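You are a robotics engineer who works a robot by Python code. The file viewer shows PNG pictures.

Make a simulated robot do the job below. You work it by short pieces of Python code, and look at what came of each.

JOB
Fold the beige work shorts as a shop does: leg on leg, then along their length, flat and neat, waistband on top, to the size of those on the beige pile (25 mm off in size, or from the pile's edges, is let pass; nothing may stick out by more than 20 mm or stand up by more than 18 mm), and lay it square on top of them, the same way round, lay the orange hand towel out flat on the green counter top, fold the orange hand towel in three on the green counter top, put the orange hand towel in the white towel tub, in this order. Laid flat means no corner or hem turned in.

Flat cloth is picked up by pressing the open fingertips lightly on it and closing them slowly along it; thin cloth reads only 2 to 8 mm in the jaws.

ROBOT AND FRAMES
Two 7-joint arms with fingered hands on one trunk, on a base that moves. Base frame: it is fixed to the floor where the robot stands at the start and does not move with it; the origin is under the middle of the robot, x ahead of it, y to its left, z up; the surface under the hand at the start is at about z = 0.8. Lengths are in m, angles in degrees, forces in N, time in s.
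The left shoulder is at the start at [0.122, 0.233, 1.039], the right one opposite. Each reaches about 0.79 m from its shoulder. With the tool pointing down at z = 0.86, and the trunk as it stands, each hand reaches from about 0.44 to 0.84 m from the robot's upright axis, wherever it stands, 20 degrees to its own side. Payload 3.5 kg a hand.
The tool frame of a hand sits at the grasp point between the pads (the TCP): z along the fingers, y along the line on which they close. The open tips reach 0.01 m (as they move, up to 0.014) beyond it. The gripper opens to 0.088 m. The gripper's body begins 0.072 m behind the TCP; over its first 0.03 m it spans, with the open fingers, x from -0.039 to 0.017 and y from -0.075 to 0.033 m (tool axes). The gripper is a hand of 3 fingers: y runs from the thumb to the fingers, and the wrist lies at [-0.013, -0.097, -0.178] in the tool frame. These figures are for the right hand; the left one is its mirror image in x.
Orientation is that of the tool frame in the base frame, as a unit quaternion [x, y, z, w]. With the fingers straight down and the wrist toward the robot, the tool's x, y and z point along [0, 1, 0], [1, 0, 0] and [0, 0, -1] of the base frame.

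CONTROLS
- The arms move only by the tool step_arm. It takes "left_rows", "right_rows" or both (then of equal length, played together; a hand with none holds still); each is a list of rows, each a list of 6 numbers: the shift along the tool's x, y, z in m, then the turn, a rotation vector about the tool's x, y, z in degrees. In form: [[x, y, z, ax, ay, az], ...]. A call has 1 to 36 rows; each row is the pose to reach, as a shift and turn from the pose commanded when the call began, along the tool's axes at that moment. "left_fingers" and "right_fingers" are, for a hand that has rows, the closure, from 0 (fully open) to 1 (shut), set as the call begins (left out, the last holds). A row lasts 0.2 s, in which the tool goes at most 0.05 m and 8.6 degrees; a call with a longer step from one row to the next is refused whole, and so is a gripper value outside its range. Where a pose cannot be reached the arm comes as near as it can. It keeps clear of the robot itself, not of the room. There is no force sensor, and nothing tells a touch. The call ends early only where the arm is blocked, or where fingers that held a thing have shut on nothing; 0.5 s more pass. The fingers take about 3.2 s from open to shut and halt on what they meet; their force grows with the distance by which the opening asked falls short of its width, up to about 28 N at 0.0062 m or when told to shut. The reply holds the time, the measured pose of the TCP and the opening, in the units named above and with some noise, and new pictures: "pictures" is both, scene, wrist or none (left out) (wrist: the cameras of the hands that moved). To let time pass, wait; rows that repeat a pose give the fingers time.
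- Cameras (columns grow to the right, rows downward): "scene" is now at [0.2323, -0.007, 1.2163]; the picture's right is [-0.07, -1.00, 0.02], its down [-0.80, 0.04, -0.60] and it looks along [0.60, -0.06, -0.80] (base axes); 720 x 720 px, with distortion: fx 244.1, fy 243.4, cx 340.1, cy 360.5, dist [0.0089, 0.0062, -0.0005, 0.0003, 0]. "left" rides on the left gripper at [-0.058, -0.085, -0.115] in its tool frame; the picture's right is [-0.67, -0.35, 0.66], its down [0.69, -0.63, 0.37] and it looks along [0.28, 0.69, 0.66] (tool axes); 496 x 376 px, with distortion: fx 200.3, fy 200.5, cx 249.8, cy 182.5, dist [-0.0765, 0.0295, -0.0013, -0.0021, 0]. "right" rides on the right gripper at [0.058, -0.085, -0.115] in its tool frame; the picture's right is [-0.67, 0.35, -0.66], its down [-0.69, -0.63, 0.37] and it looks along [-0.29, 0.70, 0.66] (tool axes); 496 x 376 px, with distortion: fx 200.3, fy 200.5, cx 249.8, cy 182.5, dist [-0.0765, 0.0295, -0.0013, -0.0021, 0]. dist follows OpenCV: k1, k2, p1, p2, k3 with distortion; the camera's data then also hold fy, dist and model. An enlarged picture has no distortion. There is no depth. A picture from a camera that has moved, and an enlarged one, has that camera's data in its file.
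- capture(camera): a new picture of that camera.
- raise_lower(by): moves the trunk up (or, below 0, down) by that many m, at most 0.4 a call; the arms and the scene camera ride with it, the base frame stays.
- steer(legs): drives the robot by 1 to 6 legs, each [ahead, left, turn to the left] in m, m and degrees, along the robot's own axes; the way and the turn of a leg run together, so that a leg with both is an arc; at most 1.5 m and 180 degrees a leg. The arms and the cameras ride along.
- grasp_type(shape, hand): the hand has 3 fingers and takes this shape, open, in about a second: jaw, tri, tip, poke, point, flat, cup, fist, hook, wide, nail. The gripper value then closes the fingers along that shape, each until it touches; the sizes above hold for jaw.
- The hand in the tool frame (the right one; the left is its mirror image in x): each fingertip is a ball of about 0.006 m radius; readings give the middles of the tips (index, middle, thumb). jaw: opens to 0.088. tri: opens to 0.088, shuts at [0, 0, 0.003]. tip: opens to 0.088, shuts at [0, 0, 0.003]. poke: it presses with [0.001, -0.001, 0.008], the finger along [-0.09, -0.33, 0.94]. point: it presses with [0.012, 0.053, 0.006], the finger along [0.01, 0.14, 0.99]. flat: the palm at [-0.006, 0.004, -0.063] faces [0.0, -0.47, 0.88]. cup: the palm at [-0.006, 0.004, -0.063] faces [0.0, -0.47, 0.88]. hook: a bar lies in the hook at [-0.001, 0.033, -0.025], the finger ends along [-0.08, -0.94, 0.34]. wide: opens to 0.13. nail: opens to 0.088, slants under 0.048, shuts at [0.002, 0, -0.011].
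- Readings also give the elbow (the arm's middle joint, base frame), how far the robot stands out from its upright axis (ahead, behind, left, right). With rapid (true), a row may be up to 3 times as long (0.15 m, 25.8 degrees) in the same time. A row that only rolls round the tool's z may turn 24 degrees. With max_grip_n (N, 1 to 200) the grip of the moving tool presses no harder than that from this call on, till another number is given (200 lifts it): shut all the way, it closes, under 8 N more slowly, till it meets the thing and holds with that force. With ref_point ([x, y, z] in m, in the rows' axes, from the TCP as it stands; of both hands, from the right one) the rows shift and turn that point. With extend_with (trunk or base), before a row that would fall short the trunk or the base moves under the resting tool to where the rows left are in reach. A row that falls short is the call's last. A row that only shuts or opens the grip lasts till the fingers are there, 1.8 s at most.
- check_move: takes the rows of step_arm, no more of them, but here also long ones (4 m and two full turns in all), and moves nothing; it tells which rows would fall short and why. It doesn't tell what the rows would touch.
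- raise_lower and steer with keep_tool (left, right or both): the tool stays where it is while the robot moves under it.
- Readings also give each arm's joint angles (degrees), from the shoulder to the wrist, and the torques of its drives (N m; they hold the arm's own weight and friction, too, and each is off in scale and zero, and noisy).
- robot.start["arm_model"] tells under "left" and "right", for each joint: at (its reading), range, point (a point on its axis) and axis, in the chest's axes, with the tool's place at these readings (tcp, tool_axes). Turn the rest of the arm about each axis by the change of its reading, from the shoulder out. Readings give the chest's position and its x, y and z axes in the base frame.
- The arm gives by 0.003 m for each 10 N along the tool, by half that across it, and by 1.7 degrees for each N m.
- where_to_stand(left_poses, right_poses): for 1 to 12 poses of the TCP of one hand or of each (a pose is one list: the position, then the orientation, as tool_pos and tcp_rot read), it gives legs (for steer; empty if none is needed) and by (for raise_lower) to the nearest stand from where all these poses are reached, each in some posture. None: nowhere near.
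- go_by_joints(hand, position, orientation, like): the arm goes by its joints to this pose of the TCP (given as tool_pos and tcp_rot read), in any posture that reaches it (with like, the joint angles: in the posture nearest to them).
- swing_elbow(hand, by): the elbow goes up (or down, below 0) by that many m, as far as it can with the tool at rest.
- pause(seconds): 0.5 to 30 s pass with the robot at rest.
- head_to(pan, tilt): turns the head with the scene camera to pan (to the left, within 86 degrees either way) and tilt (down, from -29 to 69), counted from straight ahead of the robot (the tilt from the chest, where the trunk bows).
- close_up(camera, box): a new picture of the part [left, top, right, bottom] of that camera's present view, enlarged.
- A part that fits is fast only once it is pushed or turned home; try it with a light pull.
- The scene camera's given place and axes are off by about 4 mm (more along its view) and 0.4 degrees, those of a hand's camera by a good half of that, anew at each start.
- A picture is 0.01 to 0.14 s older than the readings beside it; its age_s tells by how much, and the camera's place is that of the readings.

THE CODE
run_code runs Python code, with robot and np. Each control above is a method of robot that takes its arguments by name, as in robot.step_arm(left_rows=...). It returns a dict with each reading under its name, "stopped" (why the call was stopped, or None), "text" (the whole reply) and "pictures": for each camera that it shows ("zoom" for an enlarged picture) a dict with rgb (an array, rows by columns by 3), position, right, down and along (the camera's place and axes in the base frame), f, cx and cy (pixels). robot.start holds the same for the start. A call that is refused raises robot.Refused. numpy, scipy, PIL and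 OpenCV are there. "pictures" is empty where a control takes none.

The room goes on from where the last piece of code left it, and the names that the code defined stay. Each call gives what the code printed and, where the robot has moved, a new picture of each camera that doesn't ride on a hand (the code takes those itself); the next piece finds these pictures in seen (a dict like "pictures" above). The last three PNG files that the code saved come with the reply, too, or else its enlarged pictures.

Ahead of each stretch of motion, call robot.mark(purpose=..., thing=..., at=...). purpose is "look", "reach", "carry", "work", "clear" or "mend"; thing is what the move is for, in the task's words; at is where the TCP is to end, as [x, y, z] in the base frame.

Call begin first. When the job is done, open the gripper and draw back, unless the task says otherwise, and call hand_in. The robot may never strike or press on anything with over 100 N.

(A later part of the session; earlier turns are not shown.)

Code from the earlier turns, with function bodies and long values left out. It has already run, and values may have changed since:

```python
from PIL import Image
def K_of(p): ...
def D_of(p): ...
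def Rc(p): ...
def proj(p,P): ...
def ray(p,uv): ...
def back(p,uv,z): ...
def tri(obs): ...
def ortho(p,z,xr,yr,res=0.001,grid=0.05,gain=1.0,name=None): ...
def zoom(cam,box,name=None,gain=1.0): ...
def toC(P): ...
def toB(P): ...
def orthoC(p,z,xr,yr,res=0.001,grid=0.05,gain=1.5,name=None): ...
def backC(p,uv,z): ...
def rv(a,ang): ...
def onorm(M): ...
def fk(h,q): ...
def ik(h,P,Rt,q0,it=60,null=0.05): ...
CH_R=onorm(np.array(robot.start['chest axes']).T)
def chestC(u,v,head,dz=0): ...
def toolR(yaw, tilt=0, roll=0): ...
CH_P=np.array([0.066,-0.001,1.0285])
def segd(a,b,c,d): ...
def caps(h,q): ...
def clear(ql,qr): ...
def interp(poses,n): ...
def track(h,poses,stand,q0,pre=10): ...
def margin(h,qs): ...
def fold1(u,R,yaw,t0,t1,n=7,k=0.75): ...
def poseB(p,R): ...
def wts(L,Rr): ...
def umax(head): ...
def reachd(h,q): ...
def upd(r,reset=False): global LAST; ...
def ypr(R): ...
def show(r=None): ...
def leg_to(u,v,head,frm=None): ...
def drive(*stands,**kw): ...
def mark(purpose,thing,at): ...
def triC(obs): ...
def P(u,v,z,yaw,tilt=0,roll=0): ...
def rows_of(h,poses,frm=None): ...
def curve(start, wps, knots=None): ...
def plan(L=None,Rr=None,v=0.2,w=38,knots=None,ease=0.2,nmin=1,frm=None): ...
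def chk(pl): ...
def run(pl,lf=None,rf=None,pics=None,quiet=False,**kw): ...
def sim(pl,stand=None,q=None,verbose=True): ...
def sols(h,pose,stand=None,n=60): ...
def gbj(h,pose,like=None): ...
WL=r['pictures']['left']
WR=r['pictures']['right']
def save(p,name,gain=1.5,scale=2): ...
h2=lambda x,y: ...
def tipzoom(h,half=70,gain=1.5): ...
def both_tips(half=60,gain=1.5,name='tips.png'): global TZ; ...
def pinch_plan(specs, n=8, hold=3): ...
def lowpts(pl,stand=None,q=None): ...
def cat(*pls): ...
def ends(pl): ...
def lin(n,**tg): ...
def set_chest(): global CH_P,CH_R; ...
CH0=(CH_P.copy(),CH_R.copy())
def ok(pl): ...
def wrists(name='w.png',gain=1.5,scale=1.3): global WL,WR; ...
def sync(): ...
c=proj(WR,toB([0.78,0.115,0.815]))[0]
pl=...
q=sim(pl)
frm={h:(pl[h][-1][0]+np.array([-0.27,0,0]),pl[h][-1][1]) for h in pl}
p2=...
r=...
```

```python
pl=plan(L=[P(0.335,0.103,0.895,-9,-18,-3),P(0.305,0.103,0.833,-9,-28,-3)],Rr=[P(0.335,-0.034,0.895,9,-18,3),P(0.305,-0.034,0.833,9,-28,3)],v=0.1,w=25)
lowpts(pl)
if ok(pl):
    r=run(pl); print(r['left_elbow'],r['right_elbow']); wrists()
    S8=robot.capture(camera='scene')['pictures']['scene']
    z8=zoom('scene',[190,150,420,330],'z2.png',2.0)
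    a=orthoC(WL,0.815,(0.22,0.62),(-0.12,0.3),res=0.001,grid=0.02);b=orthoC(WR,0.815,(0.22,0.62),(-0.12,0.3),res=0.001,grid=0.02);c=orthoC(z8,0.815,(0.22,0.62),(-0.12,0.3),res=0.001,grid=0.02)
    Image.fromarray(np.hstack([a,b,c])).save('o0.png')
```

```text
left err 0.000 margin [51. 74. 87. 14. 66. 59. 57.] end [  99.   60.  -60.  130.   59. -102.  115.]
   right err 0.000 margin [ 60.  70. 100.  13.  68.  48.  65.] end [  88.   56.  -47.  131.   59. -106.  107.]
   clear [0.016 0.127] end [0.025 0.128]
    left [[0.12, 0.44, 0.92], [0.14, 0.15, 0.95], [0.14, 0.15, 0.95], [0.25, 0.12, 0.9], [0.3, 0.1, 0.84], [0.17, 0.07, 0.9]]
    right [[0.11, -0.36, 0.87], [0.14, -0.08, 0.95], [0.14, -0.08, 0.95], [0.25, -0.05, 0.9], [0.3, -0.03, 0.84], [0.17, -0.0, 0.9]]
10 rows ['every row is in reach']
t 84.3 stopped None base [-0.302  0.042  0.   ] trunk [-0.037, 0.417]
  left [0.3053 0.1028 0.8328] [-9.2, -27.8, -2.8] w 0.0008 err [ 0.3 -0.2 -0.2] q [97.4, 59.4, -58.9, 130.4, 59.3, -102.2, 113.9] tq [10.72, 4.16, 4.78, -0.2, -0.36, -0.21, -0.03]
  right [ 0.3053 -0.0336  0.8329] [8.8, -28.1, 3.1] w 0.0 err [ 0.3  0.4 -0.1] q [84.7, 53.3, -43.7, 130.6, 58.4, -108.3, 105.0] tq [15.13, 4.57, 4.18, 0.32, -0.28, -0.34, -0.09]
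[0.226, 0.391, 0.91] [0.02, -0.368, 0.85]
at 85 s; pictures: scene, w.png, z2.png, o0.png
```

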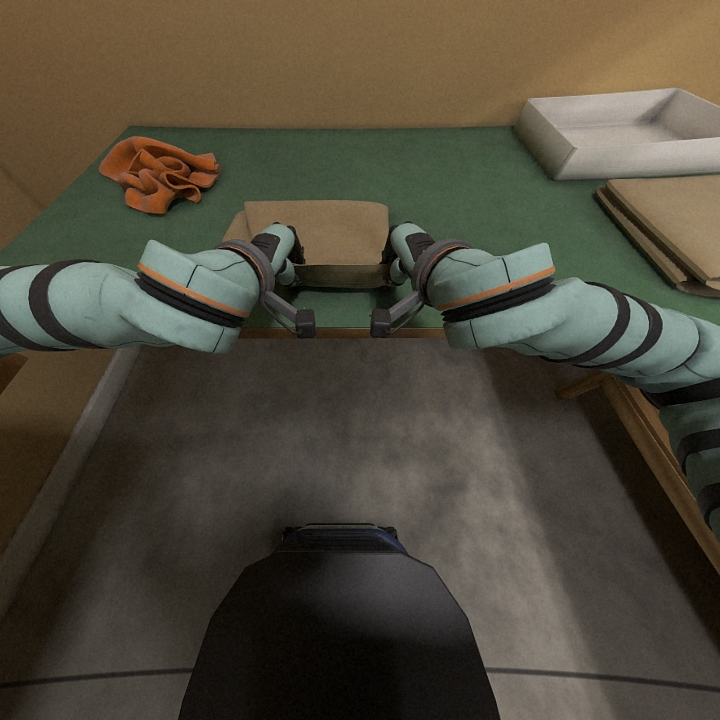

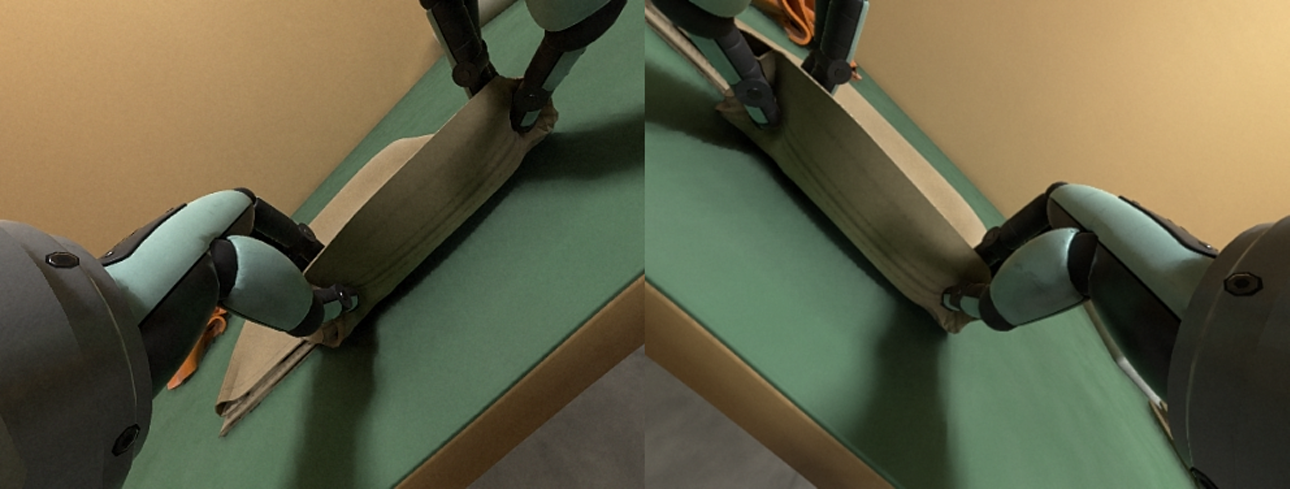

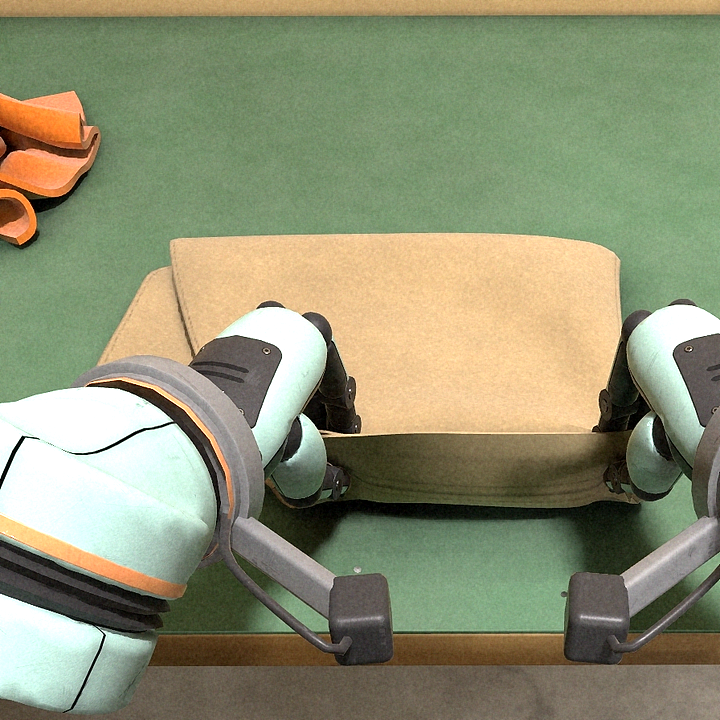

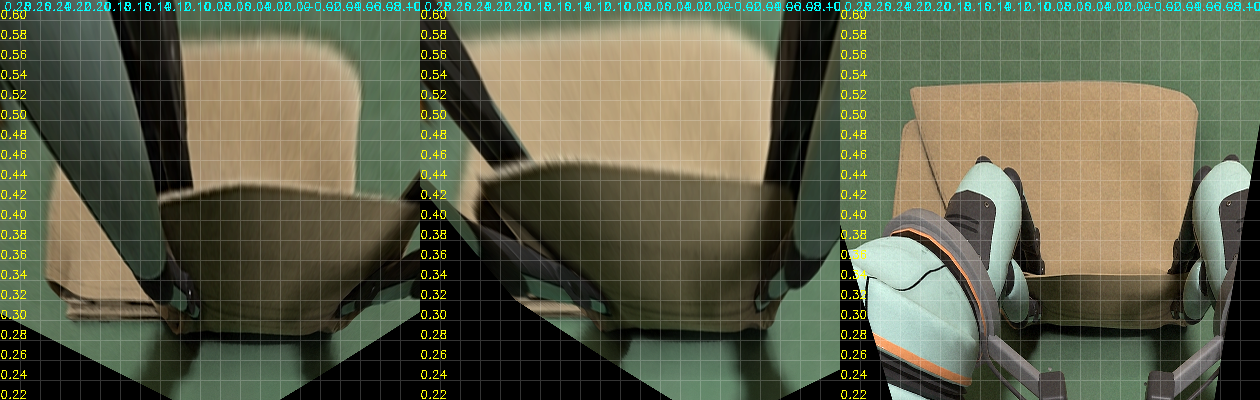

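```python
mark('clear','beige work shorts',[0.29,0.04,0.9])
p1=lin(5,left=P(0.300,0.103,0.832,-9,-22,-3),right=P(0.300,-0.034,0.832,9,-22,3))
p2=lin(4,left=P(0.274,0.103,0.830,-9,-12,-3),right=P(0.274,-0.034,0.830,9,-12,3),frm=ends(p1))
p3=plan(L=[P(0.275,0.11,0.87,-9,-6,-3),P(0.30,0.15,0.91,-9,0,-3)],Rr=[P(0.275,-0.036,0.87,9,-6,3),P(0.30,-0.05,0.91,9,0,3)],frm=ends(p2),v=0.12)
pl=cat(p1,p2,p3); sim(pl)
if ok(pl):
    r=run(pl,lf=0.2,rf=0.2); wrists()
    S8=robot.capture(camera='scene')['pictures']['scene']
    z8=zoom('scene',[190,150,420,330],'z2.png',2.0)
    a=orthoC(WL,0.812,(0.2,0.6),(-0.12,0.3),res=0.001,grid=0.05);b=orthoC(WR,0.812,(0.2,0.6),(-0.12,0.3),res=0.001,grid=0.05);c=orthoC(z8,0.812,(0.2,0.6),(-0.12,0.3),res=0.001,grid=0.05)
    Image.fromarray(np.hstack([a,b,c])).save('o0.png')
```

```text
left err 0.000 margin [55. 81. 88. 14. 54. 56. 57.] end [ 115.   66.  -55.  110.  110. -107.   97.]
   right err 0.000 margin [59. 77. 99. 14. 54. 47. 60.] end [ 111.   59.  -48.  109.  110. -116.  102.]
   clear [0.018 0.11 ] end [0.074 0.139]
15 rows ['every row is in reach']
t 89.2 stopped None base [-0.302  0.042  0.   ] trunk [-0.037, 0.417]
  left [0.3008 0.1503 0.9092] [-9.2, -0.2, -3.1] w 0.0688 err [ 0.8  0.3 -0.8] q [113.5, 65.4, -52.7, 110.9, 110.0, -108.9, 97.3] tq [12.18, 2.82, 4.9, -1.05, -0.18, -0.1, 0.04]
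  right [ 0.3005 -0.0505  0.9091] [8.9, 0.1, 3.0] w 0.0682 err [ 0.5 -0.5 -0.9] q [106.9, 55.5, -41.5, 109.0, 110.9, -123.9, 104.4] tq [16.58, 4.42, 4.65, -0.19, -0.26, 0.13, -0.06]
at 89 s; pictures: scene, w.png, z2.png, o0.png
```

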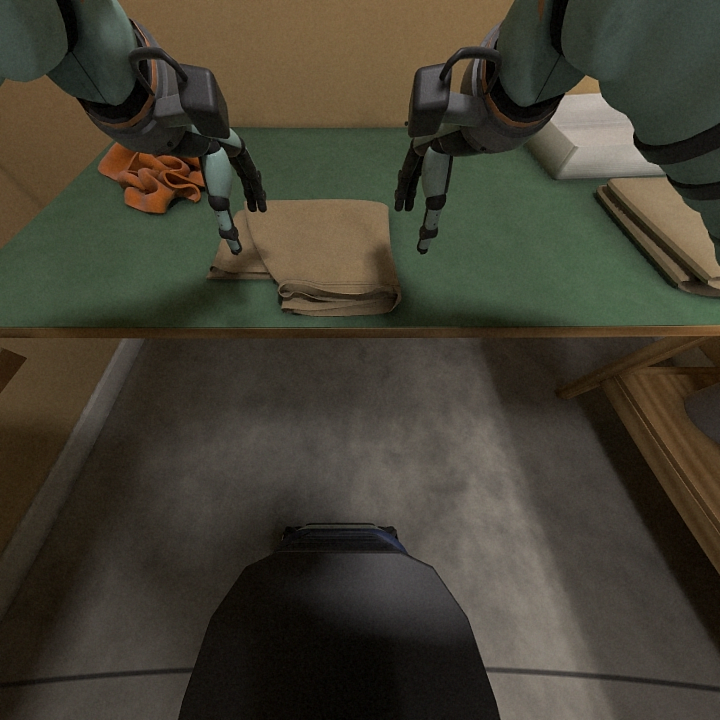

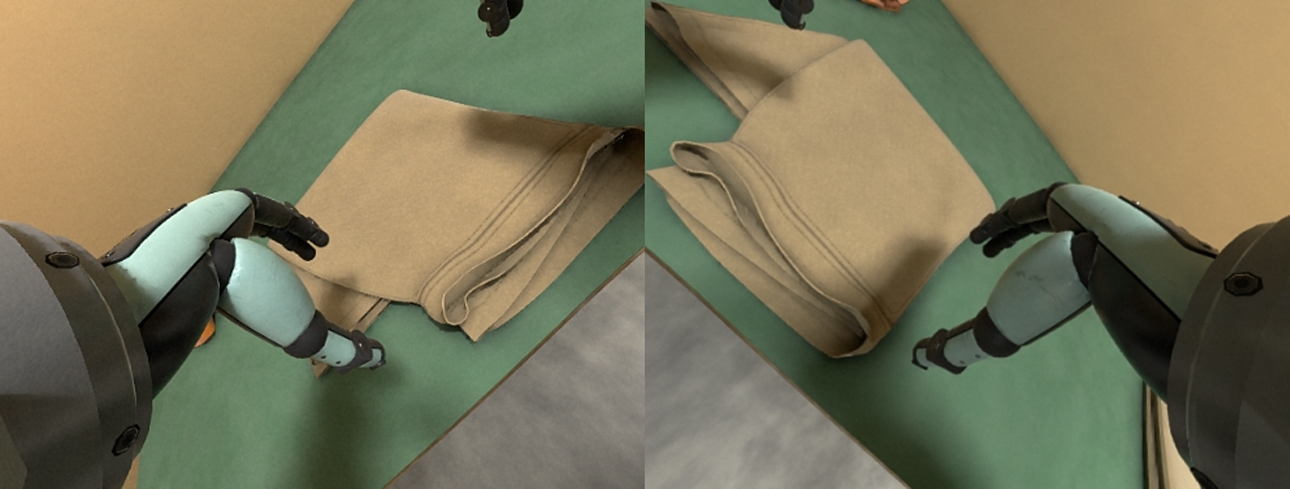

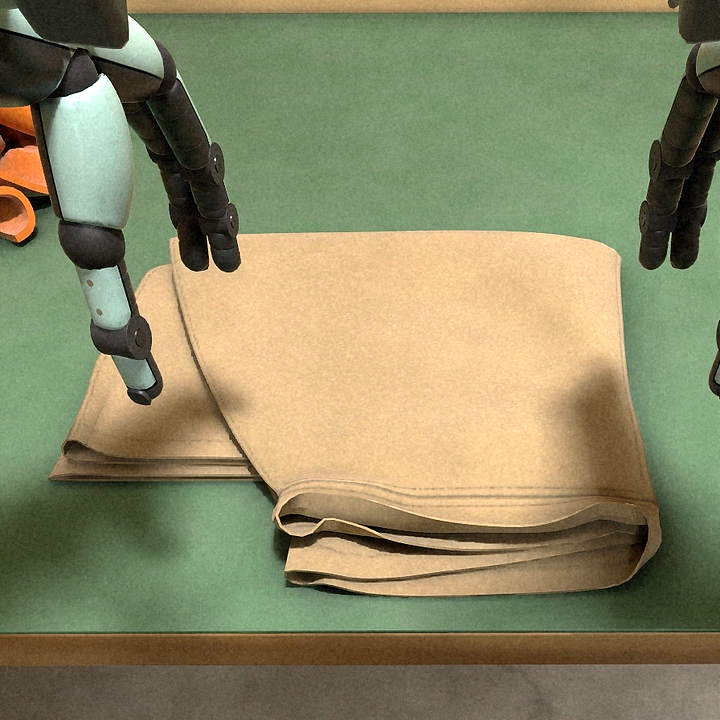

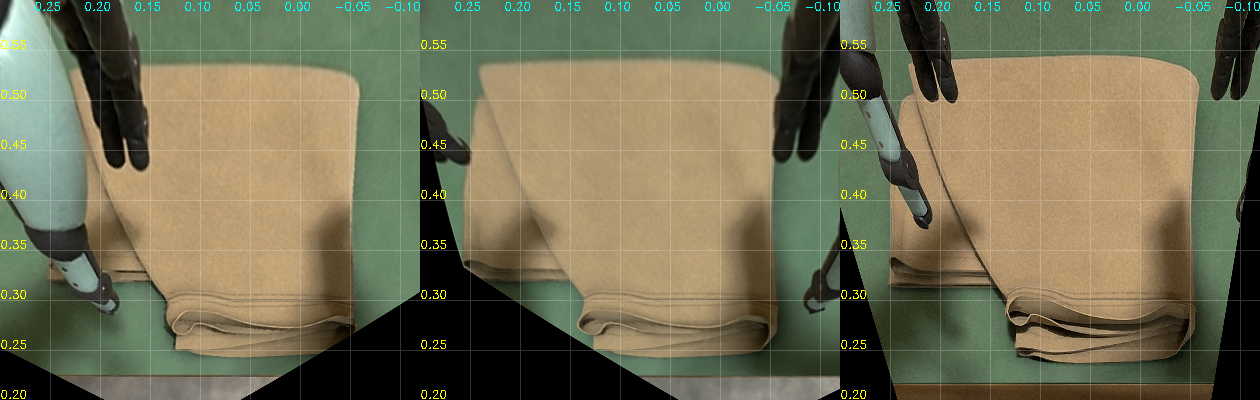

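```python
zs=zoom('scene',[265,240,415,330],'z1.png',2.0)
zl=zoom('left',[300,80,496,280],'z2.png',1.8)
zr=zoom('right',[0,90,220,290],'z3.png',1.8)
```

```text
at 89 s; pictures: z1.png, z2.png, z3.png
```

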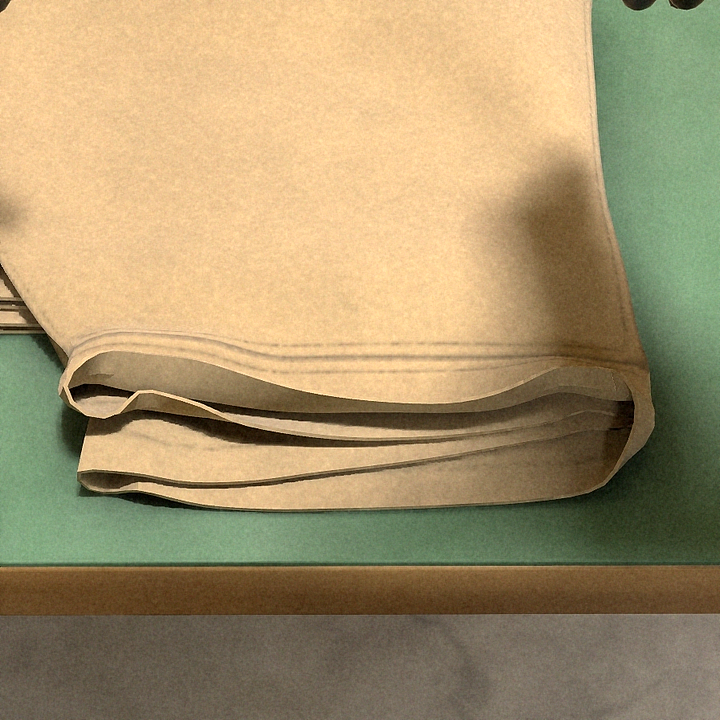

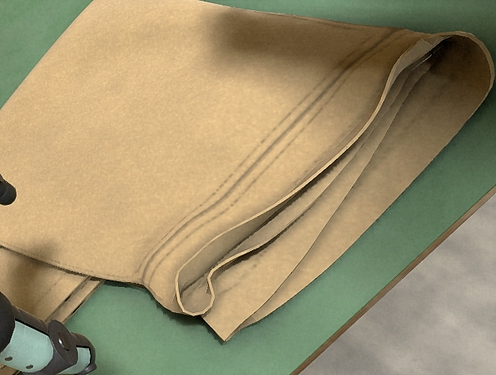

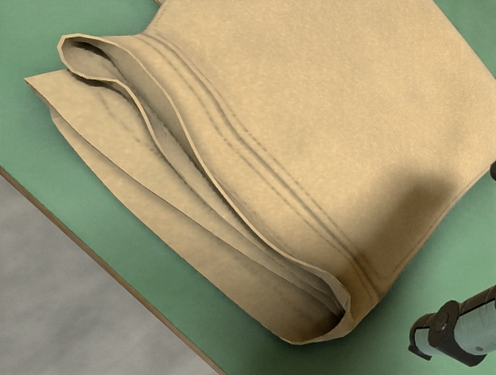

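```python
def dense(pl,n=20):
    pl=np.array(pl,float); return np.vstack([a+(b-a)*np.linspace(0,1,n)[:,None] for a,b in zip(pl[:-1],pl[1:])])
def curve3d(p,pts,others,zs_=np.arange(0.795,0.90,0.0005)):
    out=[]
    for uv in pts:
        X=np.array([back(p,[uv],z)[0] for z in zs_]); d=0
        for q,pl in others:
            D=dense(pl); d=d+np.min(np.linalg.norm(proj(q,X)[:,None]-D[None],axis=2),1)**2
        i=np.argmin(d); out.append(np.r_[toC(X[i]),np.sqrt(d[i])])
    return np.array(out)
es=[(65,385),(75,365),(90,354),(115,350),(160,354),(210,365),(260,380),(330,396),(420,403),(480,397),(530,377),(555,366),(600,366),(630,370)]
er=[(60,48),(65,36),(90,35),(125,48),(150,72),(175,108),(195,155),(225,198),(260,238),(300,264),(330,275),(348,295)]
el=[(180,305),(175,285),(180,267),(210,242),(250,218),(300,188),(350,148),(378,108),(388,75),(410,47),(435,36)]
print(curve3d(zs,es,[(zr,er),(zl,el)]))
print('low corner',triC([(zs,(78,472)),(zr,(25,79)),(zl,(224,341))]))
print('seam mid',curve3d(zs,[(330,357),(420,357),(500,358)],[(zr,[(160,50),(200,95),(235,140),(290,200),(350,260)]),(zl,[(150,265),(190,225),(250,175),(310,110),(360,55)])]))
```

```text
[[ 0.2694  0.1267  0.831   4.3338]
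 [ 0.2719  0.1228  0.8365  1.7113]
 [ 0.2775  0.1192  0.8355  0.8024]
 [ 0.2818  0.1126  0.833   1.5205]
 [ 0.2823  0.0993  0.831   2.4728]
 [ 0.2812  0.0844  0.8275  2.5858]
 [ 0.2769  0.069   0.8255  1.4629]
 [ 0.2722  0.0475  0.8235  2.02  ]
 [ 0.2687  0.0201  0.824   2.6779]
 [ 0.2707  0.0017  0.8245  0.8837]
 [ 0.2749 -0.0133  0.8285  3.5924]
 [ 0.2758 -0.0205  0.832   1.4296]
 [ 0.2763 -0.0342  0.8315  3.4195]
 [ 0.2772 -0.0439  0.829  13.6148]]
low corner (array([0.2506, 0.1248, 0.8138]), [[-2.0, -0.0], [-0.2, 0.6], [0.2, -1.0]])
seam mid [[ 0.2947  0.0478  0.818   2.4074]
 [ 0.2952  0.019   0.8175  1.3674]
 [ 0.2973 -0.007   0.815   2.0085]]
at 89 s; pictures: none, as the robot has not moved
```

```python
CH1=(CH_P.copy(),CH_R.copy())
def use_chest(by):
    # chest for a trunk offset 'by' from the start height (linear guess)
    global CH_P,CH_R
    s=-by/0.08; pitch=17.15+(26.4-17.15)*s if by<0 else max(0,17.15-by*100)
    CH_P=CH0[0]+(CH1[0]-CH0[0])*s if by<0 else CH0[0]+np.array([-0.5*min(by,0.17),0,by*1.15])
    CH_R=rv([0,1,0],np.radians(pitch))
use_chest(0)
QG={'left':np.radians([90,45,-45,85,95,-100,70]),'right':np.radians([90,45,-45,85,95,-100,70])}
def test(stand,L,Rr,q=None,pre=12):
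    q=q or QG
    ql,el=track('left',L,stand,q['left'],pre=pre); qr,er=track('right',Rr,stand,q['right'],pre=pre)
    c=np.min([clear(a,b) for a,b in zip(ql,qr)],0)
    cp,cR=chestC(*stand)
    eL=cp+cR@fk('left',ql[-1])[2][3]; eR=cp+cR@fk('right',qr[-1])[2][3]
    ml=margin('left',ql); mr=margin('right',qr)
    return f'eL{el.max():.3f} m{ml.min():.0f}(j{ml.argmin()+1}) eR{er.max():.3f} m{mr.min():.0f}(j{mr.argmin()+1}) c{c[0]:.2f},{c[1]:.2f} elb{eL.round(2)}{eR.round(2)}',{'left':ql[-1],'right':qr[-1]}
for st in [(-0.05,-0.55,45,0),(-0.12,-0.55,45,0),(-0.12,-0.55,30,0),(-0.18,-0.55,25,0),(-0.12,-0.55,15,0),(-0.05,-0.55,60,0)]:
    for yl,t in((90,0),(90,45),(70,45),(70,0)):
        s,q=test(st,[P(0.315,-0.51,0.855,yl,t)],[P(0.53,-0.51,0.855,90,t)])
        s2,q2=test(st,[P(0.315,-0.68,1.09,yl,10)],[P(0.53,-0.68,1.09,90,10)],q=q)
        print(st,yl,t,s,'\n      high:',s2)
```

```text
(-0.05, -0.55, 45, 0) 90 0 eL0.033 m2(j7) eR0.000 m27(j4) c0.01,-0.08 elb[ 0.12 -0.4   1.2 ][ 0.41 -0.86  1.  ] 
      high: eL0.107 m2(j1) eR0.032 m2(j1) c0.05,-0.10 elb[ 0.1  -0.41  1.21][ 0.34 -0.9   1.12]
(-0.05, -0.55, 45, 0) 90 45 eL0.000 m5(j7) eR0.000 m30(j5) c0.05,0.06 elb[ 0.15 -0.24  1.16][ 0.49 -0.73  1.06] 
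      high: eL0.122 m2(j7) eR0.085 m2(j5) c0.02,-0.09 elb[ 0.12 -0.41  1.19][ 0.37 -0.86  1.12]
(-0.05, -0.55, 45, 0) 70 45 eL0.000 m15(j7) eR0.000 m30(j5) c0.05,0.09 elb[ 0.16 -0.22  1.09][ 0.49 -0.73  1.06] 
      high: eL0.099 m2(j7) eR0.085 m2(j5) c-0.03,-0.10 elb[ 0.11 -0.43  1.2 ][ 0.37 -0.86  1.12]
(-0.05, -0.55, 45, 0) 70 0 eL0.000 m3(j7) eR0.000 m27(j4) c-0.02,-0.07 elb[ 0.13 -0.4   1.18][ 0.41 -0.86  1.  ] 
      high: eL0.096 m2(j7) eR0.032 m2(j1) c0.01,-0.11 elb[ 0.1  -0.44  1.19][ 0.34 -0.9   1.12]
(-0.12, -0.55, 45, 0) 90 0 eL0.037 m2(j7) eR0.000 m33(j5) c0.04,-0.05 elb[ 0.07 -0.4   1.15][ 0.36 -0.83  1.  ] 
      high: eL0.172 m2(j7) eR0.026 m2(j1) c0.04,-0.09 elb[ 0.04 -0.43  1.18][ 0.31 -0.86  1.12]
(-0.12, -0.55, 45, 0) 90 45 eL0.000 m5(j7) eR0.000 m31(j5) c0.05,0.09 elb[ 0.1  -0.25  1.08][ 0.42 -0.71  1.04] 
      high: eL0.155 m2(j5) eR0.034 m2(j5) c0.02,-0.07 elb[ 0.06 -0.41  1.17][ 0.33 -0.84  1.11]
(-0.12, -0.55, 45, 0) 70 45 eL0.000 m15(j2) eR0.000 m31(j5) c0.05,0.09 elb[ 0.1  -0.26  1.06][ 0.42 -0.71  1.04] 
      high: eL0.095 m2(j2) eR0.034 m2(j5) c0.02,-0.09 elb[ 0.04 -0.43  1.18][ 0.33 -0.84  1.11]
(-0.12, -0.55, 45, 0) 70 0 eL0.022 m2(j7) eR0.000 m33(j5) c0.02,0.01 elb[ 0.1  -0.35  1.11][ 0.36 -0.83  1.  ] 
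      high: eL0.095 m2(j1) eR0.026 m2(j1) c0.03,-0.11 elb[ 0.03 -0.44  1.19][ 0.31 -0.86  1.12]
(-0.12, -0.55, 30, 0) 90 0 eL0.029 m2(j7) eR0.000 m42(j5) c0.06,-0.03 elb[ 0.12 -0.41  1.18][ 0.37 -0.82  0.95] 
      high: eL0.098 m2(j5) eR0.022 m5(j5) c0.07,-0.07 elb[ 0.09 -0.44  1.2 ][ 0.34 -0.87  1.1 ]
(-0.12, -0.55, 30, 0) 90 45 eL0.000 m5(j7) eR0.000 m34(j5) c0.05,0.11 elb[ 0.15 -0.23  1.16][ 0.41 -0.71  1.03] 
      high: eL0.095 m2(j5) eR0.031 m5(j5) c0.08,-0.08 elb[ 0.09 -0.44  1.2 ][ 0.34 -0.87  1.09]
(-0.12, -0.55, 30, 0) 70 45 eL0.000 m13(j7) eR0.000 m34(j5) c0.05,0.15 elb[ 0.16 -0.21  1.08][ 0.41 -0.71  1.03] 
      high: eL0.075 m2(j7) eR0.031 m5(j5) c0.07,-0.07 elb[ 0.09 -0.46  1.17][ 0.34 -0.87  1.09]
(-0.12, -0.55, 30, 0) 70 0 eL0.000 m4(j7) eR0.000 m42(j5) c0.05,-0.02 elb[ 0.12 -0.4   1.18][ 0.37 -0.82  0.95] 
      high: eL0.104 m2(j5) eR0.022 m5(j5) c0.05,-0.08 elb[ 0.08 -0.46  1.18][ 0.34 -0.87  1.1 ]
(-0.18, -0.55, 25, 0) 90 0 eL0.028 m4(j7) eR0.000 m44(j5) c0.04,0.02 elb[ 0.1  -0.41  1.14][ 0.32 -0.77  0.95] 
      high: eL0.103 m2(j5) eR0.000 m4(j5) c0.00,-0.07 elb[ 0.04 -0.49  1.16][ 0.31 -0.8   1.13]
(-0.18, -0.55, 25, 0) 90 45 eL0.000 m3(j7) eR0.000 m35(j6) c0.01,0.15 elb[ 0.13 -0.23  1.11][ 0.33 -0.64  1.02] 
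      high: eL0.118 m2(j5) eR0.000 m3(j5) c0.07,-0.08 elb[ 0.02 -0.49  1.17][ 0.3  -0.8   1.13]
(-0.18, -0.55, 25, 0) 70 45 eL0.000 m17(j7) eR0.000 m35(j6) c-0.01,0.17 elb[ 0.13 -0.24  1.06][ 0.33 -0.64  1.02] 
      high: eL0.073 m2(j5) eR0.000 m3(j5) c0.04,-0.07 elb[ 0.04 -0.47  1.18][ 0.3  -0.8   1.13]
(-0.18, -0.55, 25, 0) 70 0 eL0.000 m5(j7) eR0.000 m44(j5) c0.04,0.03 elb[ 0.1  -0.39  1.14][ 0.32 -0.77  0.95] 
      high: eL0.087 m2(j7) eR0.000 m4(j5) c-0.00,-0.07 elb[ 0.04 -0.47  1.18][ 0.31 -0.8   1.13]
(-0.12, -0.55, 15, 0) 90 0 eL0.031 m2(j5) eR0.000 m48(j5) c0.06,-0.02 elb[ 0.14 -0.43  1.23][ 0.35 -0.8   0.95] 
      high: eL0.105 m2(j5) eR0.000 m4(j5) c0.02,-0.03 elb[ 0.14 -0.45  1.22][ 0.33 -0.85  1.12]
(-0.12, -0.55, 15, 0) 90 45 eL0.000 m5(j7) eR0.000 m34(j6) c0.03,0.13 elb[ 0.19 -0.25  1.21][ 0.35 -0.67  1.02] 
      high: eL0.093 m2(j4) eR0.000 m4(j5) c0.02,-0.07 elb[ 0.1  -0.52  1.16][ 0.33 -0.86  1.13]
(-0.12, -0.55, 15, 0) 70 45 eL0.000 m8(j7) eR0.000 m34(j6) c0.02,0.17 elb[ 0.21 -0.2   1.12][ 0.35 -0.67  1.02] 
      high: eL0.050 m2(j7) eR0.000 m4(j5) c0.01,-0.06 elb[ 0.12 -0.51  1.17][ 0.33 -0.86  1.13]
(-0.12, -0.55, 15, 0) 70 0 eL0.000 m3(j7) eR0.000 m48(j5) c0.06,-0.02 elb[ 0.15 -0.42  1.23][ 0.35 -0.8   0.95] 
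      high: eL0.052 m2(j7) eR0.000 m4(j5) c0.01,-0.05 elb[ 0.13 -0.49  1.19][ 0.33 -0.85  1.12]
(-0.05, -0.55, 60, 0) 90 0 eL0.054 m2(j1) eR0.000 m2(j2) c-0.07,-0.09 elb[ 0.08 -0.39  1.19][ 0.36 -0.8   1.15] 
      high: eL0.131 m2(j1) eR0.095 m2(j5) c-0.04,-0.11 elb[ 0.07 -0.4   1.19][ 0.39 -0.8   1.05]
(-0.05, -0.55, 60, 0) 90 45 eL0.000 m7(j7) eR0.000 m23(j2) c0.03,0.04 elb[ 0.1  -0.25  1.09][ 0.45 -0.7   1.17] 
      high: eL0.155 m2(j5) eR0.100 m2(j5) c-0.04,-0.09 elb[ 0.08 -0.39  1.18][ 0.4  -0.8   1.05]
(-0.05, -0.55, 60, 0) 70 45 eL0.000 m7(j2) eR0.000 m23(j2) c0.03,0.05 elb[ 0.11 -0.26  1.07][ 0.45 -0.7   1.17] 
      high: eL0.100 m2(j1) eR0.100 m2(j5) c-0.06,-0.11 elb[ 0.07 -0.41  1.19][ 0.4  -0.8   1.05]
(-0.05, -0.55, 60, 0) 70 0 eL0.034 m2(j1) eR0.000 m2(j2) c-0.09,-0.09 elb[ 0.07 -0.39  1.19][ 0.36 -0.8   1.15] 
      high: eL0.100 m2(j1) eR0.095 m2(j5) c-0.06,-0.11 elb[ 0.07 -0.41  1.2 ][ 0.39 -0.8   1.05]
at 89 s; pictures: none, as the robot has not moved
```

```python
QB={'left':np.radians([85,30,-45,95,110,-95,10]),'right':np.radians([88,40,-35,60,95,-80,0])}
for by in (0,0.1):
  use_chest(by); print('BY',by)
  for st in [(-0.12,-0.55,30,0),(-0.15,-0.52,20,0),(-0.1,-0.52,10,0),(-0.1,-0.5,0,0)]:
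    s,q=test(st,[P(0.315,-0.51,0.855,-90,-30)],[P(0.53,-0.51,0.855,90,45)],q=QB)
    s2,q2=test(st,[P(0.315,-0.71,1.08,-90,-30)],[P(0.53,-0.71,1.08,90,30)],q=q)
    print(st,s,'\n      high:',s2)
use_chest(0); print('PICK')
for st in [(-0.05,0.2,-45,0),(-0.05,0.3,-45,0),(-0.05,0.1,-30,0),(-0.1,0.15,-30,0),(-0.05,0.05,-15,0),(-0.03,0.35,-60,0),(-0.08,0.0,0,0)]:
  for yl in(-180,-155):
    s,q=test(st,[P(0.49,0.185,0.9,-100),P(0.49,0.185,0.85,-140),P(0.49,0.185,0.812,yl)],[P(0.49,-0.025,0.812,0)]*3,q=QB)
    s2,q2=test(st,[P(0.42,0.185,1.08,yl,-20)],[P(0.42,-0.025,1.08,0,20)],q=q)
    print(st,yl,s,'\n      high:',s2)
```

```text
BY 0
(-0.12, -0.55, 30, 0) eL0.000 m31(j2) eR0.000 m34(j5) c0.10,0.22 elb[ 0.1  -0.2   0.85][ 0.41 -0.71  1.03] 
      high: eL0.000 m11(j2) eR0.007 m2(j5) c0.04,0.09 elb[ 0.17 -0.34  1.05][ 0.31 -0.86  1.18]
(-0.15, -0.52, 20, 0) eL0.000 m37(j2) eR0.000 m34(j6) c0.10,0.23 elb[ 0.12 -0.18  0.85][ 0.35 -0.66  1.02] 
      high: eL0.000 m16(j2) eR0.008 m5(j5) c0.02,0.11 elb[ 0.18 -0.33  1.04][ 0.3  -0.81  1.15]
(-0.1, -0.52, 10, 0) eL0.000 m29(j4) eR0.000 m34(j6) c0.10,0.21 elb[ 0.17 -0.14  0.82][ 0.36 -0.67  1.02] 
      high: eL0.000 m30(j2) eR0.009 m4(j5) c0.04,0.11 elb[ 0.28 -0.31  1.02][ 0.32 -0.84  1.16]
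(-0.1, -0.5, 0, 0) eL0.000 m20(j4) eR0.000 m18(j4) c0.07,0.15 elb[ 0.2  -0.12  0.82][ 0.3  -0.61  1.04] 
      high: eL0.000 m39(j2) eR0.000 m5(j5) c0.02,0.10 elb[ 0.32 -0.31  1.01][ 0.3  -0.79  1.16]
BY 0.1
(-0.12, -0.55, 30, 0) eL0.000 m22(j2) eR0.000 m46(j4) c0.10,0.17 elb[ 0.05 -0.25  0.96][ 0.35 -0.66  1.08] 
      high: eL0.000 m6(j2) eR0.000 m19(j5) c0.08,0.13 elb[ 0.12 -0.36  1.1 ][ 0.32 -0.87  1.2 ]
(-0.15, -0.52, 20, 0) eL0.000 m27(j2) eR0.021 m18(j4) c0.09,0.19 elb[ 0.06 -0.23  0.95][ 0.28 -0.61  1.1 ] 
      high: eL0.000 m10(j2) eR0.000 m24(j5) c0.06,0.15 elb[ 0.13 -0.35  1.1 ][ 0.28 -0.8   1.21]
(-0.1, -0.52, 10, 0) eL0.000 m44(j2) eR0.018 m14(j4) c0.09,0.20 elb[ 0.09 -0.18  0.91][ 0.28 -0.61  1.1 ] 
      high: eL0.000 m25(j2) eR0.000 m25(j5) c0.07,0.19 elb[ 0.22 -0.31  1.06][ 0.3  -0.83  1.2 ]
(-0.1, -0.5, 0, 0) eL0.000 m42(j4) eR0.049 m15(j4) c0.09,0.19 elb[ 0.12 -0.15  0.91][ 0.25 -0.62  1.11] 
      high: eL0.000 m33(j2) eR0.000 m27(j4) c0.03,0.20 elb[ 0.25 -0.3   1.04][ 0.27 -0.76  1.21]
PICK
(-0.05, 0.2, -45, 0) -180 eL0.012 m4(j5) eR0.000 m25(j2) c0.11,0.18 elb[0.46 0.43 1.03][ 0.14 -0.17  0.96] 
      high: eL0.208 m2(j1) eR0.000 m28(j2) c0.11,0.08 elb[0.42 0.47 1.09][ 0.15 -0.12  1.15]
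(-0.05, 0.2, -45, 0) -155 eL0.000 m7(j5) eR0.000 m25(j2) c0.12,0.18 elb[0.44 0.46 0.98][ 0.14 -0.17  0.96] 
      high: eL0.260 m2(j6) eR0.000 m28(j2) c0.03,0.08 elb[0.44 0.16 0.89][ 0.15 -0.12  1.15]
(-0.05, 0.3, -45, 0) -180 eL0.000 m2(j5) eR0.000 m34(j2) c0.11,0.22 elb[0.5  0.45 0.99][ 0.12 -0.11  0.95] 
      high: eL0.232 m2(j5) eR0.000 m35(j2) c0.15,0.12 elb[0.49 0.4  0.93][ 0.14 -0.06  1.15]
(-0.05, 0.3, -45, 0) -155 eL0.000 m14(j5) eR0.000 m34(j2) c0.12,0.22 elb[0.48 0.48 0.95][ 0.12 -0.11  0.95] 
      high: eL0.159 m5(j5) eR0.000 m35(j2) c0.14,0.12 elb[0.48 0.36 0.91][ 0.14 -0.06  1.15]
(-0.05, 0.1, -30, 0) -180 eL0.014 m4(j5) eR0.000 m35(j2) c0.11,0.19 elb[0.43 0.41 1.07][ 0.22 -0.26  0.95] 
      high: eL0.222 m2(j1) eR0.000 m27(j5) c0.11,0.10 elb[0.35 0.46 1.14][ 0.21 -0.23  1.17]
(-0.05, 0.1, -30, 0) -155 eL0.000 m3(j5) eR0.000 m35(j2) c0.12,0.19 elb[0.4  0.44 0.97][ 0.22 -0.26  0.95] 
      high: eL0.177 m2(j1) eR0.000 m27(j5) c0.12,0.10 elb[0.33 0.49 1.09][ 0.21 -0.23  1.17]
(-0.1, 0.15, -30, 0) -180 eL0.066 m6(j5) eR0.000 m35(j2) c0.12,0.21 elb[0.39 0.43 1.07][ 0.17 -0.21  0.95] 
      high: eL0.297 m2(j5) eR0.000 m35(j5) c0.21,0.12 elb[0.28 0.53 1.13][ 0.17 -0.17  1.15]
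(-0.1, 0.15, -30, 0) -155 eL0.000 m3(j5) eR0.000 m35(j2) c0.12,0.21 elb[0.39 0.42 0.95][ 0.17 -0.21  0.95] 
      high: eL0.230 m3(j5) eR0.000 m35(j5) c0.23,0.12 elb[0.37 0.46 0.99][ 0.17 -0.17  1.15]
(-0.05, 0.05, -15, 0) -180 eL0.027 m2(j5) eR0.000 m44(j4) c0.12,0.19 elb[0.39 0.4  1.02][ 0.28 -0.3   0.94] 
      high: eL0.344 m2(j5) eR0.000 m21(j5) c0.23,0.11 elb[0.24 0.51 1.13][ 0.26 -0.28  1.19]
(-0.05, 0.05, -15, 0) -155 eL0.002 m2(j5) eR0.000 m44(j4) c0.12,0.19 elb[0.38 0.42 0.99][ 0.28 -0.3   0.94] 
      high: eL0.317 m2(j5) eR0.000 m21(j5) c0.26,0.11 elb[0.32 0.48 0.99][ 0.26 -0.28  1.19]
(-0.03, 0.35, -60, 0) -180 eL0.000 m4(j5) eR0.000 m10(j2) c0.11,0.11 elb[0.52 0.45 0.98][0.11 0.02 1.  ] 
      high: eL0.165 m2(j1) eR0.032 m15(j4) c0.13,0.04 elb[0.49 0.5  1.08][0.1  0.03 1.16]
(-0.03, 0.35, -60, 0) -155 eL0.000 m15(j5) eR0.000 m10(j2) c0.12,0.11 elb[0.51 0.49 0.97][0.11 0.02 1.  ] 
      high: eL0.138 m2(j5) eR0.032 m15(j4) c0.09,0.04 elb[0.52 0.46 1.05][0.1  0.03 1.16]
(-0.08, 0.0, 0, 0) -180 eL0.133 m5(j5) eR0.000 m39(j4) c0.13,0.22 elb[0.32 0.35 1.07][ 0.32 -0.31  0.95] 
      high: eL0.311 m2(j1) eR0.000 m18(j5) c0.23,0.14 elb[0.15 0.43 1.25][ 0.3 -0.3  1.2]
(-0.08, 0.0, 0, 0) -155 eL0.043 m5(j5) eR0.000 m39(j4) c0.13,0.22 elb[0.32 0.36 1.01][ 0.32 -0.31  0.95] 
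      high: eL0.231 m2(j5) eR0.000 m18(j5) c0.14,0.14 elb[0.33 0.34 1.03][ 0.3 -0.3  1.2]
at 89 s; pictures: none, as the robot has not moved
```

```python
QA={'left':np.radians([100,50,-70,90,-110,80,-120]),'right':np.radians([88,40,-35,60,95,-80,0])}
use_chest(0); print('A PICK')
for st in [(-0.12,0.1,0,0),(-0.1,0.15,-15,0),(-0.1,0.0,15,0)]:
    s,q=test(st,[P(0.49,0.185,0.812,0,5)],[P(0.49,-0.025,0.812,0,5)],q=QA,pre=0); s,q=test(st,[P(0.49,0.185,0.812,0,5)],[P(0.49,-0.025,0.812,0,5)],q=q)
    s2,q2=test(st,[P(0.42,0.185,1.08,0,20)],[P(0.42,-0.025,1.08,0,20)],q=q)
    print(st,s,np.degrees(q['left']).round(),'\n      high:',s2)
for by in (0,0.1):
  use_chest(by); print('A BY',by)
  for st in [(-0.12,-0.55,30,0),(-0.15,-0.55,20,0),(-0.1,-0.52,10,0)]:
    q0={'left':np.radians([90,20,-50,90,-90,90,0]),'right':QA['right']}
    s,q=test(st,[P(0.315,-0.51,0.855,90,55)],[P(0.53,-0.51,0.855,90,55)],q=q0)
    s2,q2=test(st,[P(0.315,-0.70,1.07,90,55)],[P(0.53,-0.70,1.07,90,55)],q=q)
    print(st,s,np.degrees(q['left']).round(),'\n      high:',s2,np.degrees(q2['left']).round(),np.degrees(q2['right']).round())
use_chest(0); print('C PICK')
for st in [(-0.08,0.2,-30,0),(-0.08,0.3,-35,0),(-0.12,0.15,-15,0)]:
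  for yl in(-135,-120):
    s,q=test(st,[P(0.49,0.195,0.9,-100),P(0.49,0.195,0.812,yl)],[P(0.49,-0.025,0.812,0)]*2,q=QB)
    s2,q2=test(st,[P(0.42,0.195,1.08,yl,-30)],[P(0.42,-0.025,1.08,0,20)],q=q)
    print(st,yl,s,'\n      high:',s2)
```

```text
A PICK
(-0.12, 0.1, 0, 0) eL0.000 m32(j5) eR0.000 m43(j4) c0.04,0.25 elb[0.28 0.43 1.1 ][ 0.26 -0.28  0.96] [ 114.   50. -101.   98. -132.   70. -115.] 
      high: eL0.000 m16(j7) eR0.000 m20(j5) c0.04,0.18 elb[0.22 0.42 1.23][ 0.24 -0.26  1.18]
(-0.1, 0.15, -15, 0) eL0.000 m22(j5) eR0.000 m54(j4) c0.04,0.26 elb[0.35 0.46 1.1 ][ 0.22 -0.25  0.96] [ 111.   67. -100.  116. -142.   80. -105.] 
      high: eL0.000 m26(j1) eR0.000 m24(j5) c0.04,0.18 elb[0.29 0.46 1.22][ 0.21 -0.23  1.17]
(-0.1, 0.0, 15, 0) eL0.000 m39(j5) eR0.000 m29(j4) c0.04,0.24 elb[0.22 0.39 1.1 ][ 0.35 -0.32  0.99] [ 115.   43. -100.   91. -125.   61. -128.] 
      high: eL0.000 m3(j7) eR0.000 m14(j5) c0.04,0.17 elb[0.17 0.37 1.23][ 0.32 -0.3   1.19]
A BY 0
(-0.12, -0.55, 30, 0) eL0.000 m43(j2) eR0.000 m29(j5) c0.05,0.16 elb[ 0.15 -0.17  1.05][ 0.41 -0.67  1.04] [ 109.   20.  -76.   92. -104.   85.  -52.] 
      high: eL0.000 m13(j2) eR0.000 m2(j5) c0.00,-0.02 elb[ 0.12 -0.4   1.18][ 0.33 -0.8   1.21] [149. -10. -66.  38. -88. 107. -68.] [ 148.   82. -121.   78.  162. -140.    9.]
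(-0.15, -0.55, 20, 0) eL0.000 m48(j4) eR0.000 m27(j4) c0.01,0.19 elb[ 0.17 -0.17  1.04][ 0.33 -0.61  1.02] [ 105.   31.  -75.   96. -106.   85.  -49.] 
      high: eL0.000 m24(j2) eR0.000 m3(j5) c-0.02,0.03 elb[ 0.14 -0.38  1.18][ 0.31 -0.77  1.18] [142.   1. -69.  47. -90. 105. -62.] [ 130.   60.  -99.   53.  161. -148.    5.]
(-0.1, -0.52, 10, 0) eL0.000 m26(j4) eR0.000 m27(j6) c0.03,0.15 elb[ 0.25 -0.14  1.04][ 0.35 -0.63  1.03] [ 101.   43.  -73.  118. -112.   84.  -28.] 
      high: eL0.000 m33(j1) eR0.000 m2(j5) c-0.01,0.06 elb[ 0.24 -0.34  1.19][ 0.32 -0.78  1.2 ] [137.  14. -66.  72. -93. 100. -38.] [ 135.   54. -102.   60.  162. -141.    3.]
A BY 0.1
(-0.12, -0.55, 30, 0) eL0.000 m34(j2) eR0.000 m32(j4) c0.03,0.22 elb[ 0.11 -0.22  1.1 ][ 0.34 -0.61  1.08] [  90.   11.  -84.   74. -105.   75.  -63.] 
      high: eL0.000 m9(j2) eR0.000 m21(j5) c0.01,0.06 elb[ 0.11 -0.4   1.23][ 0.34 -0.81  1.23] [125. -14. -72.  44. -88.  93. -65.] [  95.   75.  -79.   75.  143. -137.   10.]
(-0.15, -0.55, 20, 0) eL0.000 m44(j2) eR0.046 m13(j4) c0.01,0.23 elb[ 0.12 -0.21  1.1 ][ 0.26 -0.6   1.1 ] [  86.   21.  -83.   78. -106.   74.  -59.] 
      high: eL0.000 m19(j2) eR0.000 m27(j6) c-0.03,0.11 elb[ 0.12 -0.39  1.23][ 0.3  -0.75  1.21] [120.  -4. -75.  48. -91.  92. -62.] [  99.   48.  -77.   43.  134. -137.   -6.]
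(-0.1, -0.52, 10, 0) eL0.000 m42(j4) eR0.034 m18(j4) c0.02,0.21 elb[ 0.21 -0.16  1.1 ][ 0.28 -0.61  1.1 ] [  83.   34.  -84.  102. -116.   71.  -36.] 
      high: eL0.000 m32(j2) eR0.000 m26(j5) c-0.01,0.14 elb[ 0.22 -0.34  1.24][ 0.31 -0.77  1.22] [116.   9. -74.  74. -96.  87. -37.] [ 103.   44.  -82.   52.  138. -134.   -3.]
C PICK
(-0.08, 0.2, -30, 0) -135 eL0.000 m18(j5) eR0.000 m43(j2) c0.13,0.23 elb[0.4  0.48 0.94][ 0.16 -0.2   0.94] 
      high: eL0.100 m5(j5) eR0.000 m30(j5) c0.15,0.15 elb[0.41 0.38 0.89][ 0.17 -0.17  1.15]
(-0.08, 0.2, -30, 0) -120 eL0.000 m27(j5) eR0.000 m43(j2) c0.13,0.23 elb[0.39 0.5  0.94][ 0.16 -0.2   0.94] 
      high: eL0.047 m3(j5) eR0.000 m30(j5) c0.15,0.15 elb[0.4  0.5  0.96][ 0.17 -0.17  1.15]
(-0.08, 0.3, -35, 0) -135 eL0.000 m25(j5) eR0.000 m44(j2) c0.13,0.25 elb[0.43 0.5  0.93][ 0.12 -0.13  0.94] 
      high: eL0.035 m2(j5) eR0.000 m35(j5) c0.16,0.17 elb[0.45 0.46 0.95][ 0.14 -0.09  1.14]
(-0.08, 0.3, -35, 0) -120 eL0.000 m34(j5) eR0.000 m44(j2) c0.13,0.25 elb[0.42 0.52 0.93][ 0.12 -0.13  0.94] 
      high: eL0.000 m6(j5) eR0.000 m35(j5) c0.16,0.17 elb[0.44 0.53 0.98][ 0.14 -0.09  1.14]
(-0.12, 0.15, -15, 0) -135 eL0.000 m16(j5) eR0.000 m55(j2) c0.13,0.26 elb[0.34 0.42 0.94][ 0.2  -0.24  0.94] 
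      high: eL0.143 m6(j5) eR0.000 m26(j5) c0.18,0.19 elb[0.34 0.37 0.92][ 0.2  -0.21  1.16]
(-0.12, 0.15, -15, 0) -120 eL0.000 m25(j5) eR0.000 m55(j2) c0.13,0.26 elb[0.33 0.45 0.93][ 0.2  -0.24  0.94] 
      high: eL0.040 m2(j5) eR0.000 m26(j5) c0.15,0.19 elb[0.33 0.46 0.97][ 0.2  -0.21  1.16]
at 89 s; pictures: none, as the robot has not moved
```

```python
def pair(cu,cv,z,psi,tl=0,tr=0,yl=-158,yr=-15,half=0.11):
    a=np.radians(psi); d=np.array([-np.sin(a),np.cos(a)])*half
    return P(cu+d[0],cv+d[1],z,yl+psi,tl),P(cu-d[0],cv-d[1],z,yr+psi,tr)
def seq(keys,n=5):
    L=interp([k[0] for k in keys],n); Rr=interp([k[1] for k in keys],n); return L,Rr
def detail(stand,L,Rr,q,every=1):
    ql,el=track('left',L,stand,q['left'],pre=0); qr,er=track('right',Rr,stand,q['right'],pre=0)
    for i in range(0,len(L),every):
        print('   ',L[i][0].round(2),'e %.3f %.3f'%(el[i],er[i]),np.degrees(ql[i]).round(),np.degrees(qr[i]).round(),np.round(clear(ql[i],qr[i]),2))
    return {'left':ql[-1],'right':qr[-1]}
for by in(0,):
  use_chest(by)
  for st in [(-0.05,0.3,-45,0),(-0.04,0.36,-45,0),(-0.04,0.4,-35,0)]:
    k0=pair(0.49,0.085,0.812,0)
    s,q=test(st,[P(0.49,0.19,0.9,-100),P(0.49,0.19,0.85,-140),k0[0]],[k0[1]]*3,q=QB); print(st,s)
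    for tl,ps,cv in((-35,25,0.0),(-50,15,0.05)):
        L,Rr=seq([k0,pair(0.46,0.08,0.92,3,tl*0.6,10),pair(0.36,cv,1.07,ps,tl,25)],4)
        print('  tl',tl,ps,cv); detail(st,L,Rr,q,2)
        s2,q2=test(st,L,Rr,q=q,pre=0); print('   ',s2)
```

```text
(-0.05, 0.3, -45, 0) eL0.000 m11(j5) eR0.000 m32(j2) c0.10,0.21 elb[0.48 0.48 0.95][ 0.12 -0.11  0.96]
  tl -35 25 0.0
    [0.48 0.19 0.84] e 0.000 0.000 [  46.   76.  -20.  100.  160. -114.  -42.] [ 96.  10. -55.  65.  74. -89.  65.] [0.11 0.2 ]
    [0.46 0.19 0.89] e 0.101 0.000 [ 36.  94. -22. 103. 160. -82. -62.] [102.  11. -51.  63.  86. -99.  65.] [0.16 0.19]
    [0.42 0.17 0.96] e 0.066 0.000 [  40.   54.   15.  107.  160. -124.   -5.] [ 110.   13.  -47.   56.  101. -110.   58.] [0.15 0.18]
    [0.35 0.12 1.03] e 0.000 0.000 [  55.   48.   12.  120.  153. -107.   14.] [ 121.   13.  -43.   37.  117. -126.   44.] [0.13 0.15]
    eL0.101 m4(j5) eR0.003 m9(j4) c0.11,0.09 elb[0.48 0.35 0.91][ 0.14 -0.03  1.16]
  tl -50 15 0.05
    [0.48 0.19 0.84] e 0.000 0.000 [  45.   76.  -20.   99.  162. -114.  -43.] [ 96.  10. -55.  65.  74. -89.  65.] [0.11 0.2 ]
    [0.46 0.19 0.89] e 0.081 0.000 [  37.   51.   15.   97.  162. -138.  -12.] [102.  11. -51.  63.  86. -99.  65.] [0.16 0.19]
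    [0.42 0.18 0.96] e 0.129 0.000 [  45.   24.   35.  107.  162. -156.   25.] [ 109.   14.  -48.   59.  102. -112.   64.] [0.14 0.18]
    [0.36 0.16 1.03] e 0.028 0.000 [  45.   43.   20.  116.  162. -104.    4.] [ 119.   17.  -47.   52.  122. -128.   63.] [0.14 0.16]
    eL0.129 m2(j5) eR0.000 m28(j6) c0.11,0.15 elb[0.45 0.39 0.85][ 0.12 -0.09  1.14]
(-0.04, 0.36, -45, 0) eL0.000 m16(j5) eR0.000 m38(j2) c0.10,0.23 elb[0.5  0.49 0.94][ 0.11 -0.07  0.95]
  tl -35 25 0.0
    [0.48 0.19 0.84] e 0.000 0.000 [  57.   68.  -27.   96.  155. -114.  -37.] [ 94.  16. -52.  65.  75. -87.  57.] [0.11 0.23]
    [0.46 0.19 0.89] e 0.022 0.000 [  53.   68.  -18.   97.  161. -110.  -33.] [100.  17. -49.  62.  87. -97.  57.] [0.13 0.22]
    [0.42 0.17 0.96] e 0.005 0.000 [  55.   53.   -1.  103.  161. -117.   -8.] [ 108.   18.  -46.   53.  101. -109.   50.] [0.12 0.2 ]
    [0.35 0.12 1.03] e 0.000 0.000 [ 63.  48.  -1. 115. 144. -97.   7.] [ 121.   15.  -42.   28.  114. -124.   32.] [0.13 0.15]
    eL0.041 m3(j5) eR0.013 m17(j4) c0.11,0.13 elb[0.49 0.38 0.93][ 0.13 -0.02  1.15]
  tl -50 15 0.05
    [0.48 0.19 0.84] e 0.000 0.000 [  56.   67.  -26.   95.  157. -114.  -38.] [ 94.  16. -52.  65.  75. -87.  57.] [0.11 0.23]
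    [0.46 0.19 0.89] e 0.115 0.000 [ 46.  78. -25.  95. 157. -86. -53.] [100.  17. -49.  62.  87. -97.  57.] [0.18 0.22]
    [0.42 0.18 0.96] e 0.092 0.000 [ 42.  68. -12. 105. 157. -81. -38.] [ 107.   19.  -47.   57.  102. -111.   56.] [0.15 0.2 ]
    [0.36 0.16 1.03] e 0.000 0.000 [ 52.  50.   5. 113. 160. -94.  -9.] [ 117.   21.  -46.   48.  121. -128.   55.] [0.15 0.18]
    eL0.115 m4(j5) eR0.000 m27(j6) c0.11,0.16 elb[0.48 0.44 0.88][ 0.12 -0.05  1.14]
(-0.04, 0.4, -35, 0) eL0.000 m20(j5) eR0.000 m56(j2) c0.10,0.27 elb[0.48 0.48 0.94][ 0.12 -0.08  0.94]
  tl -35 25 0.0
    [0.48 0.19 0.84] e 0.000 0.000 [  76.   46.  -39.   78.  151. -119.  -35.] [ 85.  35. -48.  78.  78. -90.  60.] [0.11 0.27]
    [0.46 0.19 0.89] e 0.000 0.000 [  78.   48.  -37.   78.  161. -118.  -32.] [  92.   36.  -47.   75.   91. -100.   61.] [0.12 0.27]
    [0.42 0.17 0.96] e 0.000 0.000 [  73.   36.  -15.   86.  155. -121.  -10.] [ 100.   38.  -46.   68.  107. -112.   54.] [0.12 0.27]
    [0.35 0.12 1.03] e 0.000 0.000 [  77.   30.  -12.   98.  137. -102.    2.] [ 112.   38.  -46.   49.  125. -129.   42.] [0.13 0.22]
    eL0.004 m3(j5) eR0.000 m25(j6) c0.11,0.18 elb[0.45 0.4  0.93][ 0.15 -0.04  1.14]
  tl -50 15 0.05
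    [0.48 0.19 0.84] e 0.000 0.000 [  76.   46.  -39.   76.  152. -119.  -36.] [ 85.  35. -48.  78.  78. -90.  60.] [0.11 0.27]
    [0.46 0.19 0.89] e 0.012 0.000 [  70.   40.  -22.   76.  160. -127.  -24.] [  92.   36.  -47.   75.   91. -100.   61.] [0.13 0.27]
    [0.42 0.18 0.96] e 0.010 0.000 [  68.   33.   -9.   84.  160. -122.  -12.] [ 100.   39.  -47.   71.  108. -113.   60.] [0.14 0.27]
    [0.36 0.16 1.03] e 0.000 0.000 [  68.   28.   -4.   98.  151. -105.   -4.] [ 111.   42.  -50.   63.  129. -129.   59.] [0.15 0.23]
    eL0.032 m4(j5) eR0.000 m24(j5) c0.11,0.19 elb[0.44 0.42 0.88][ 0.12 -0.07  1.13]
at 89 s; pictures: none, as the robot has not moved
```

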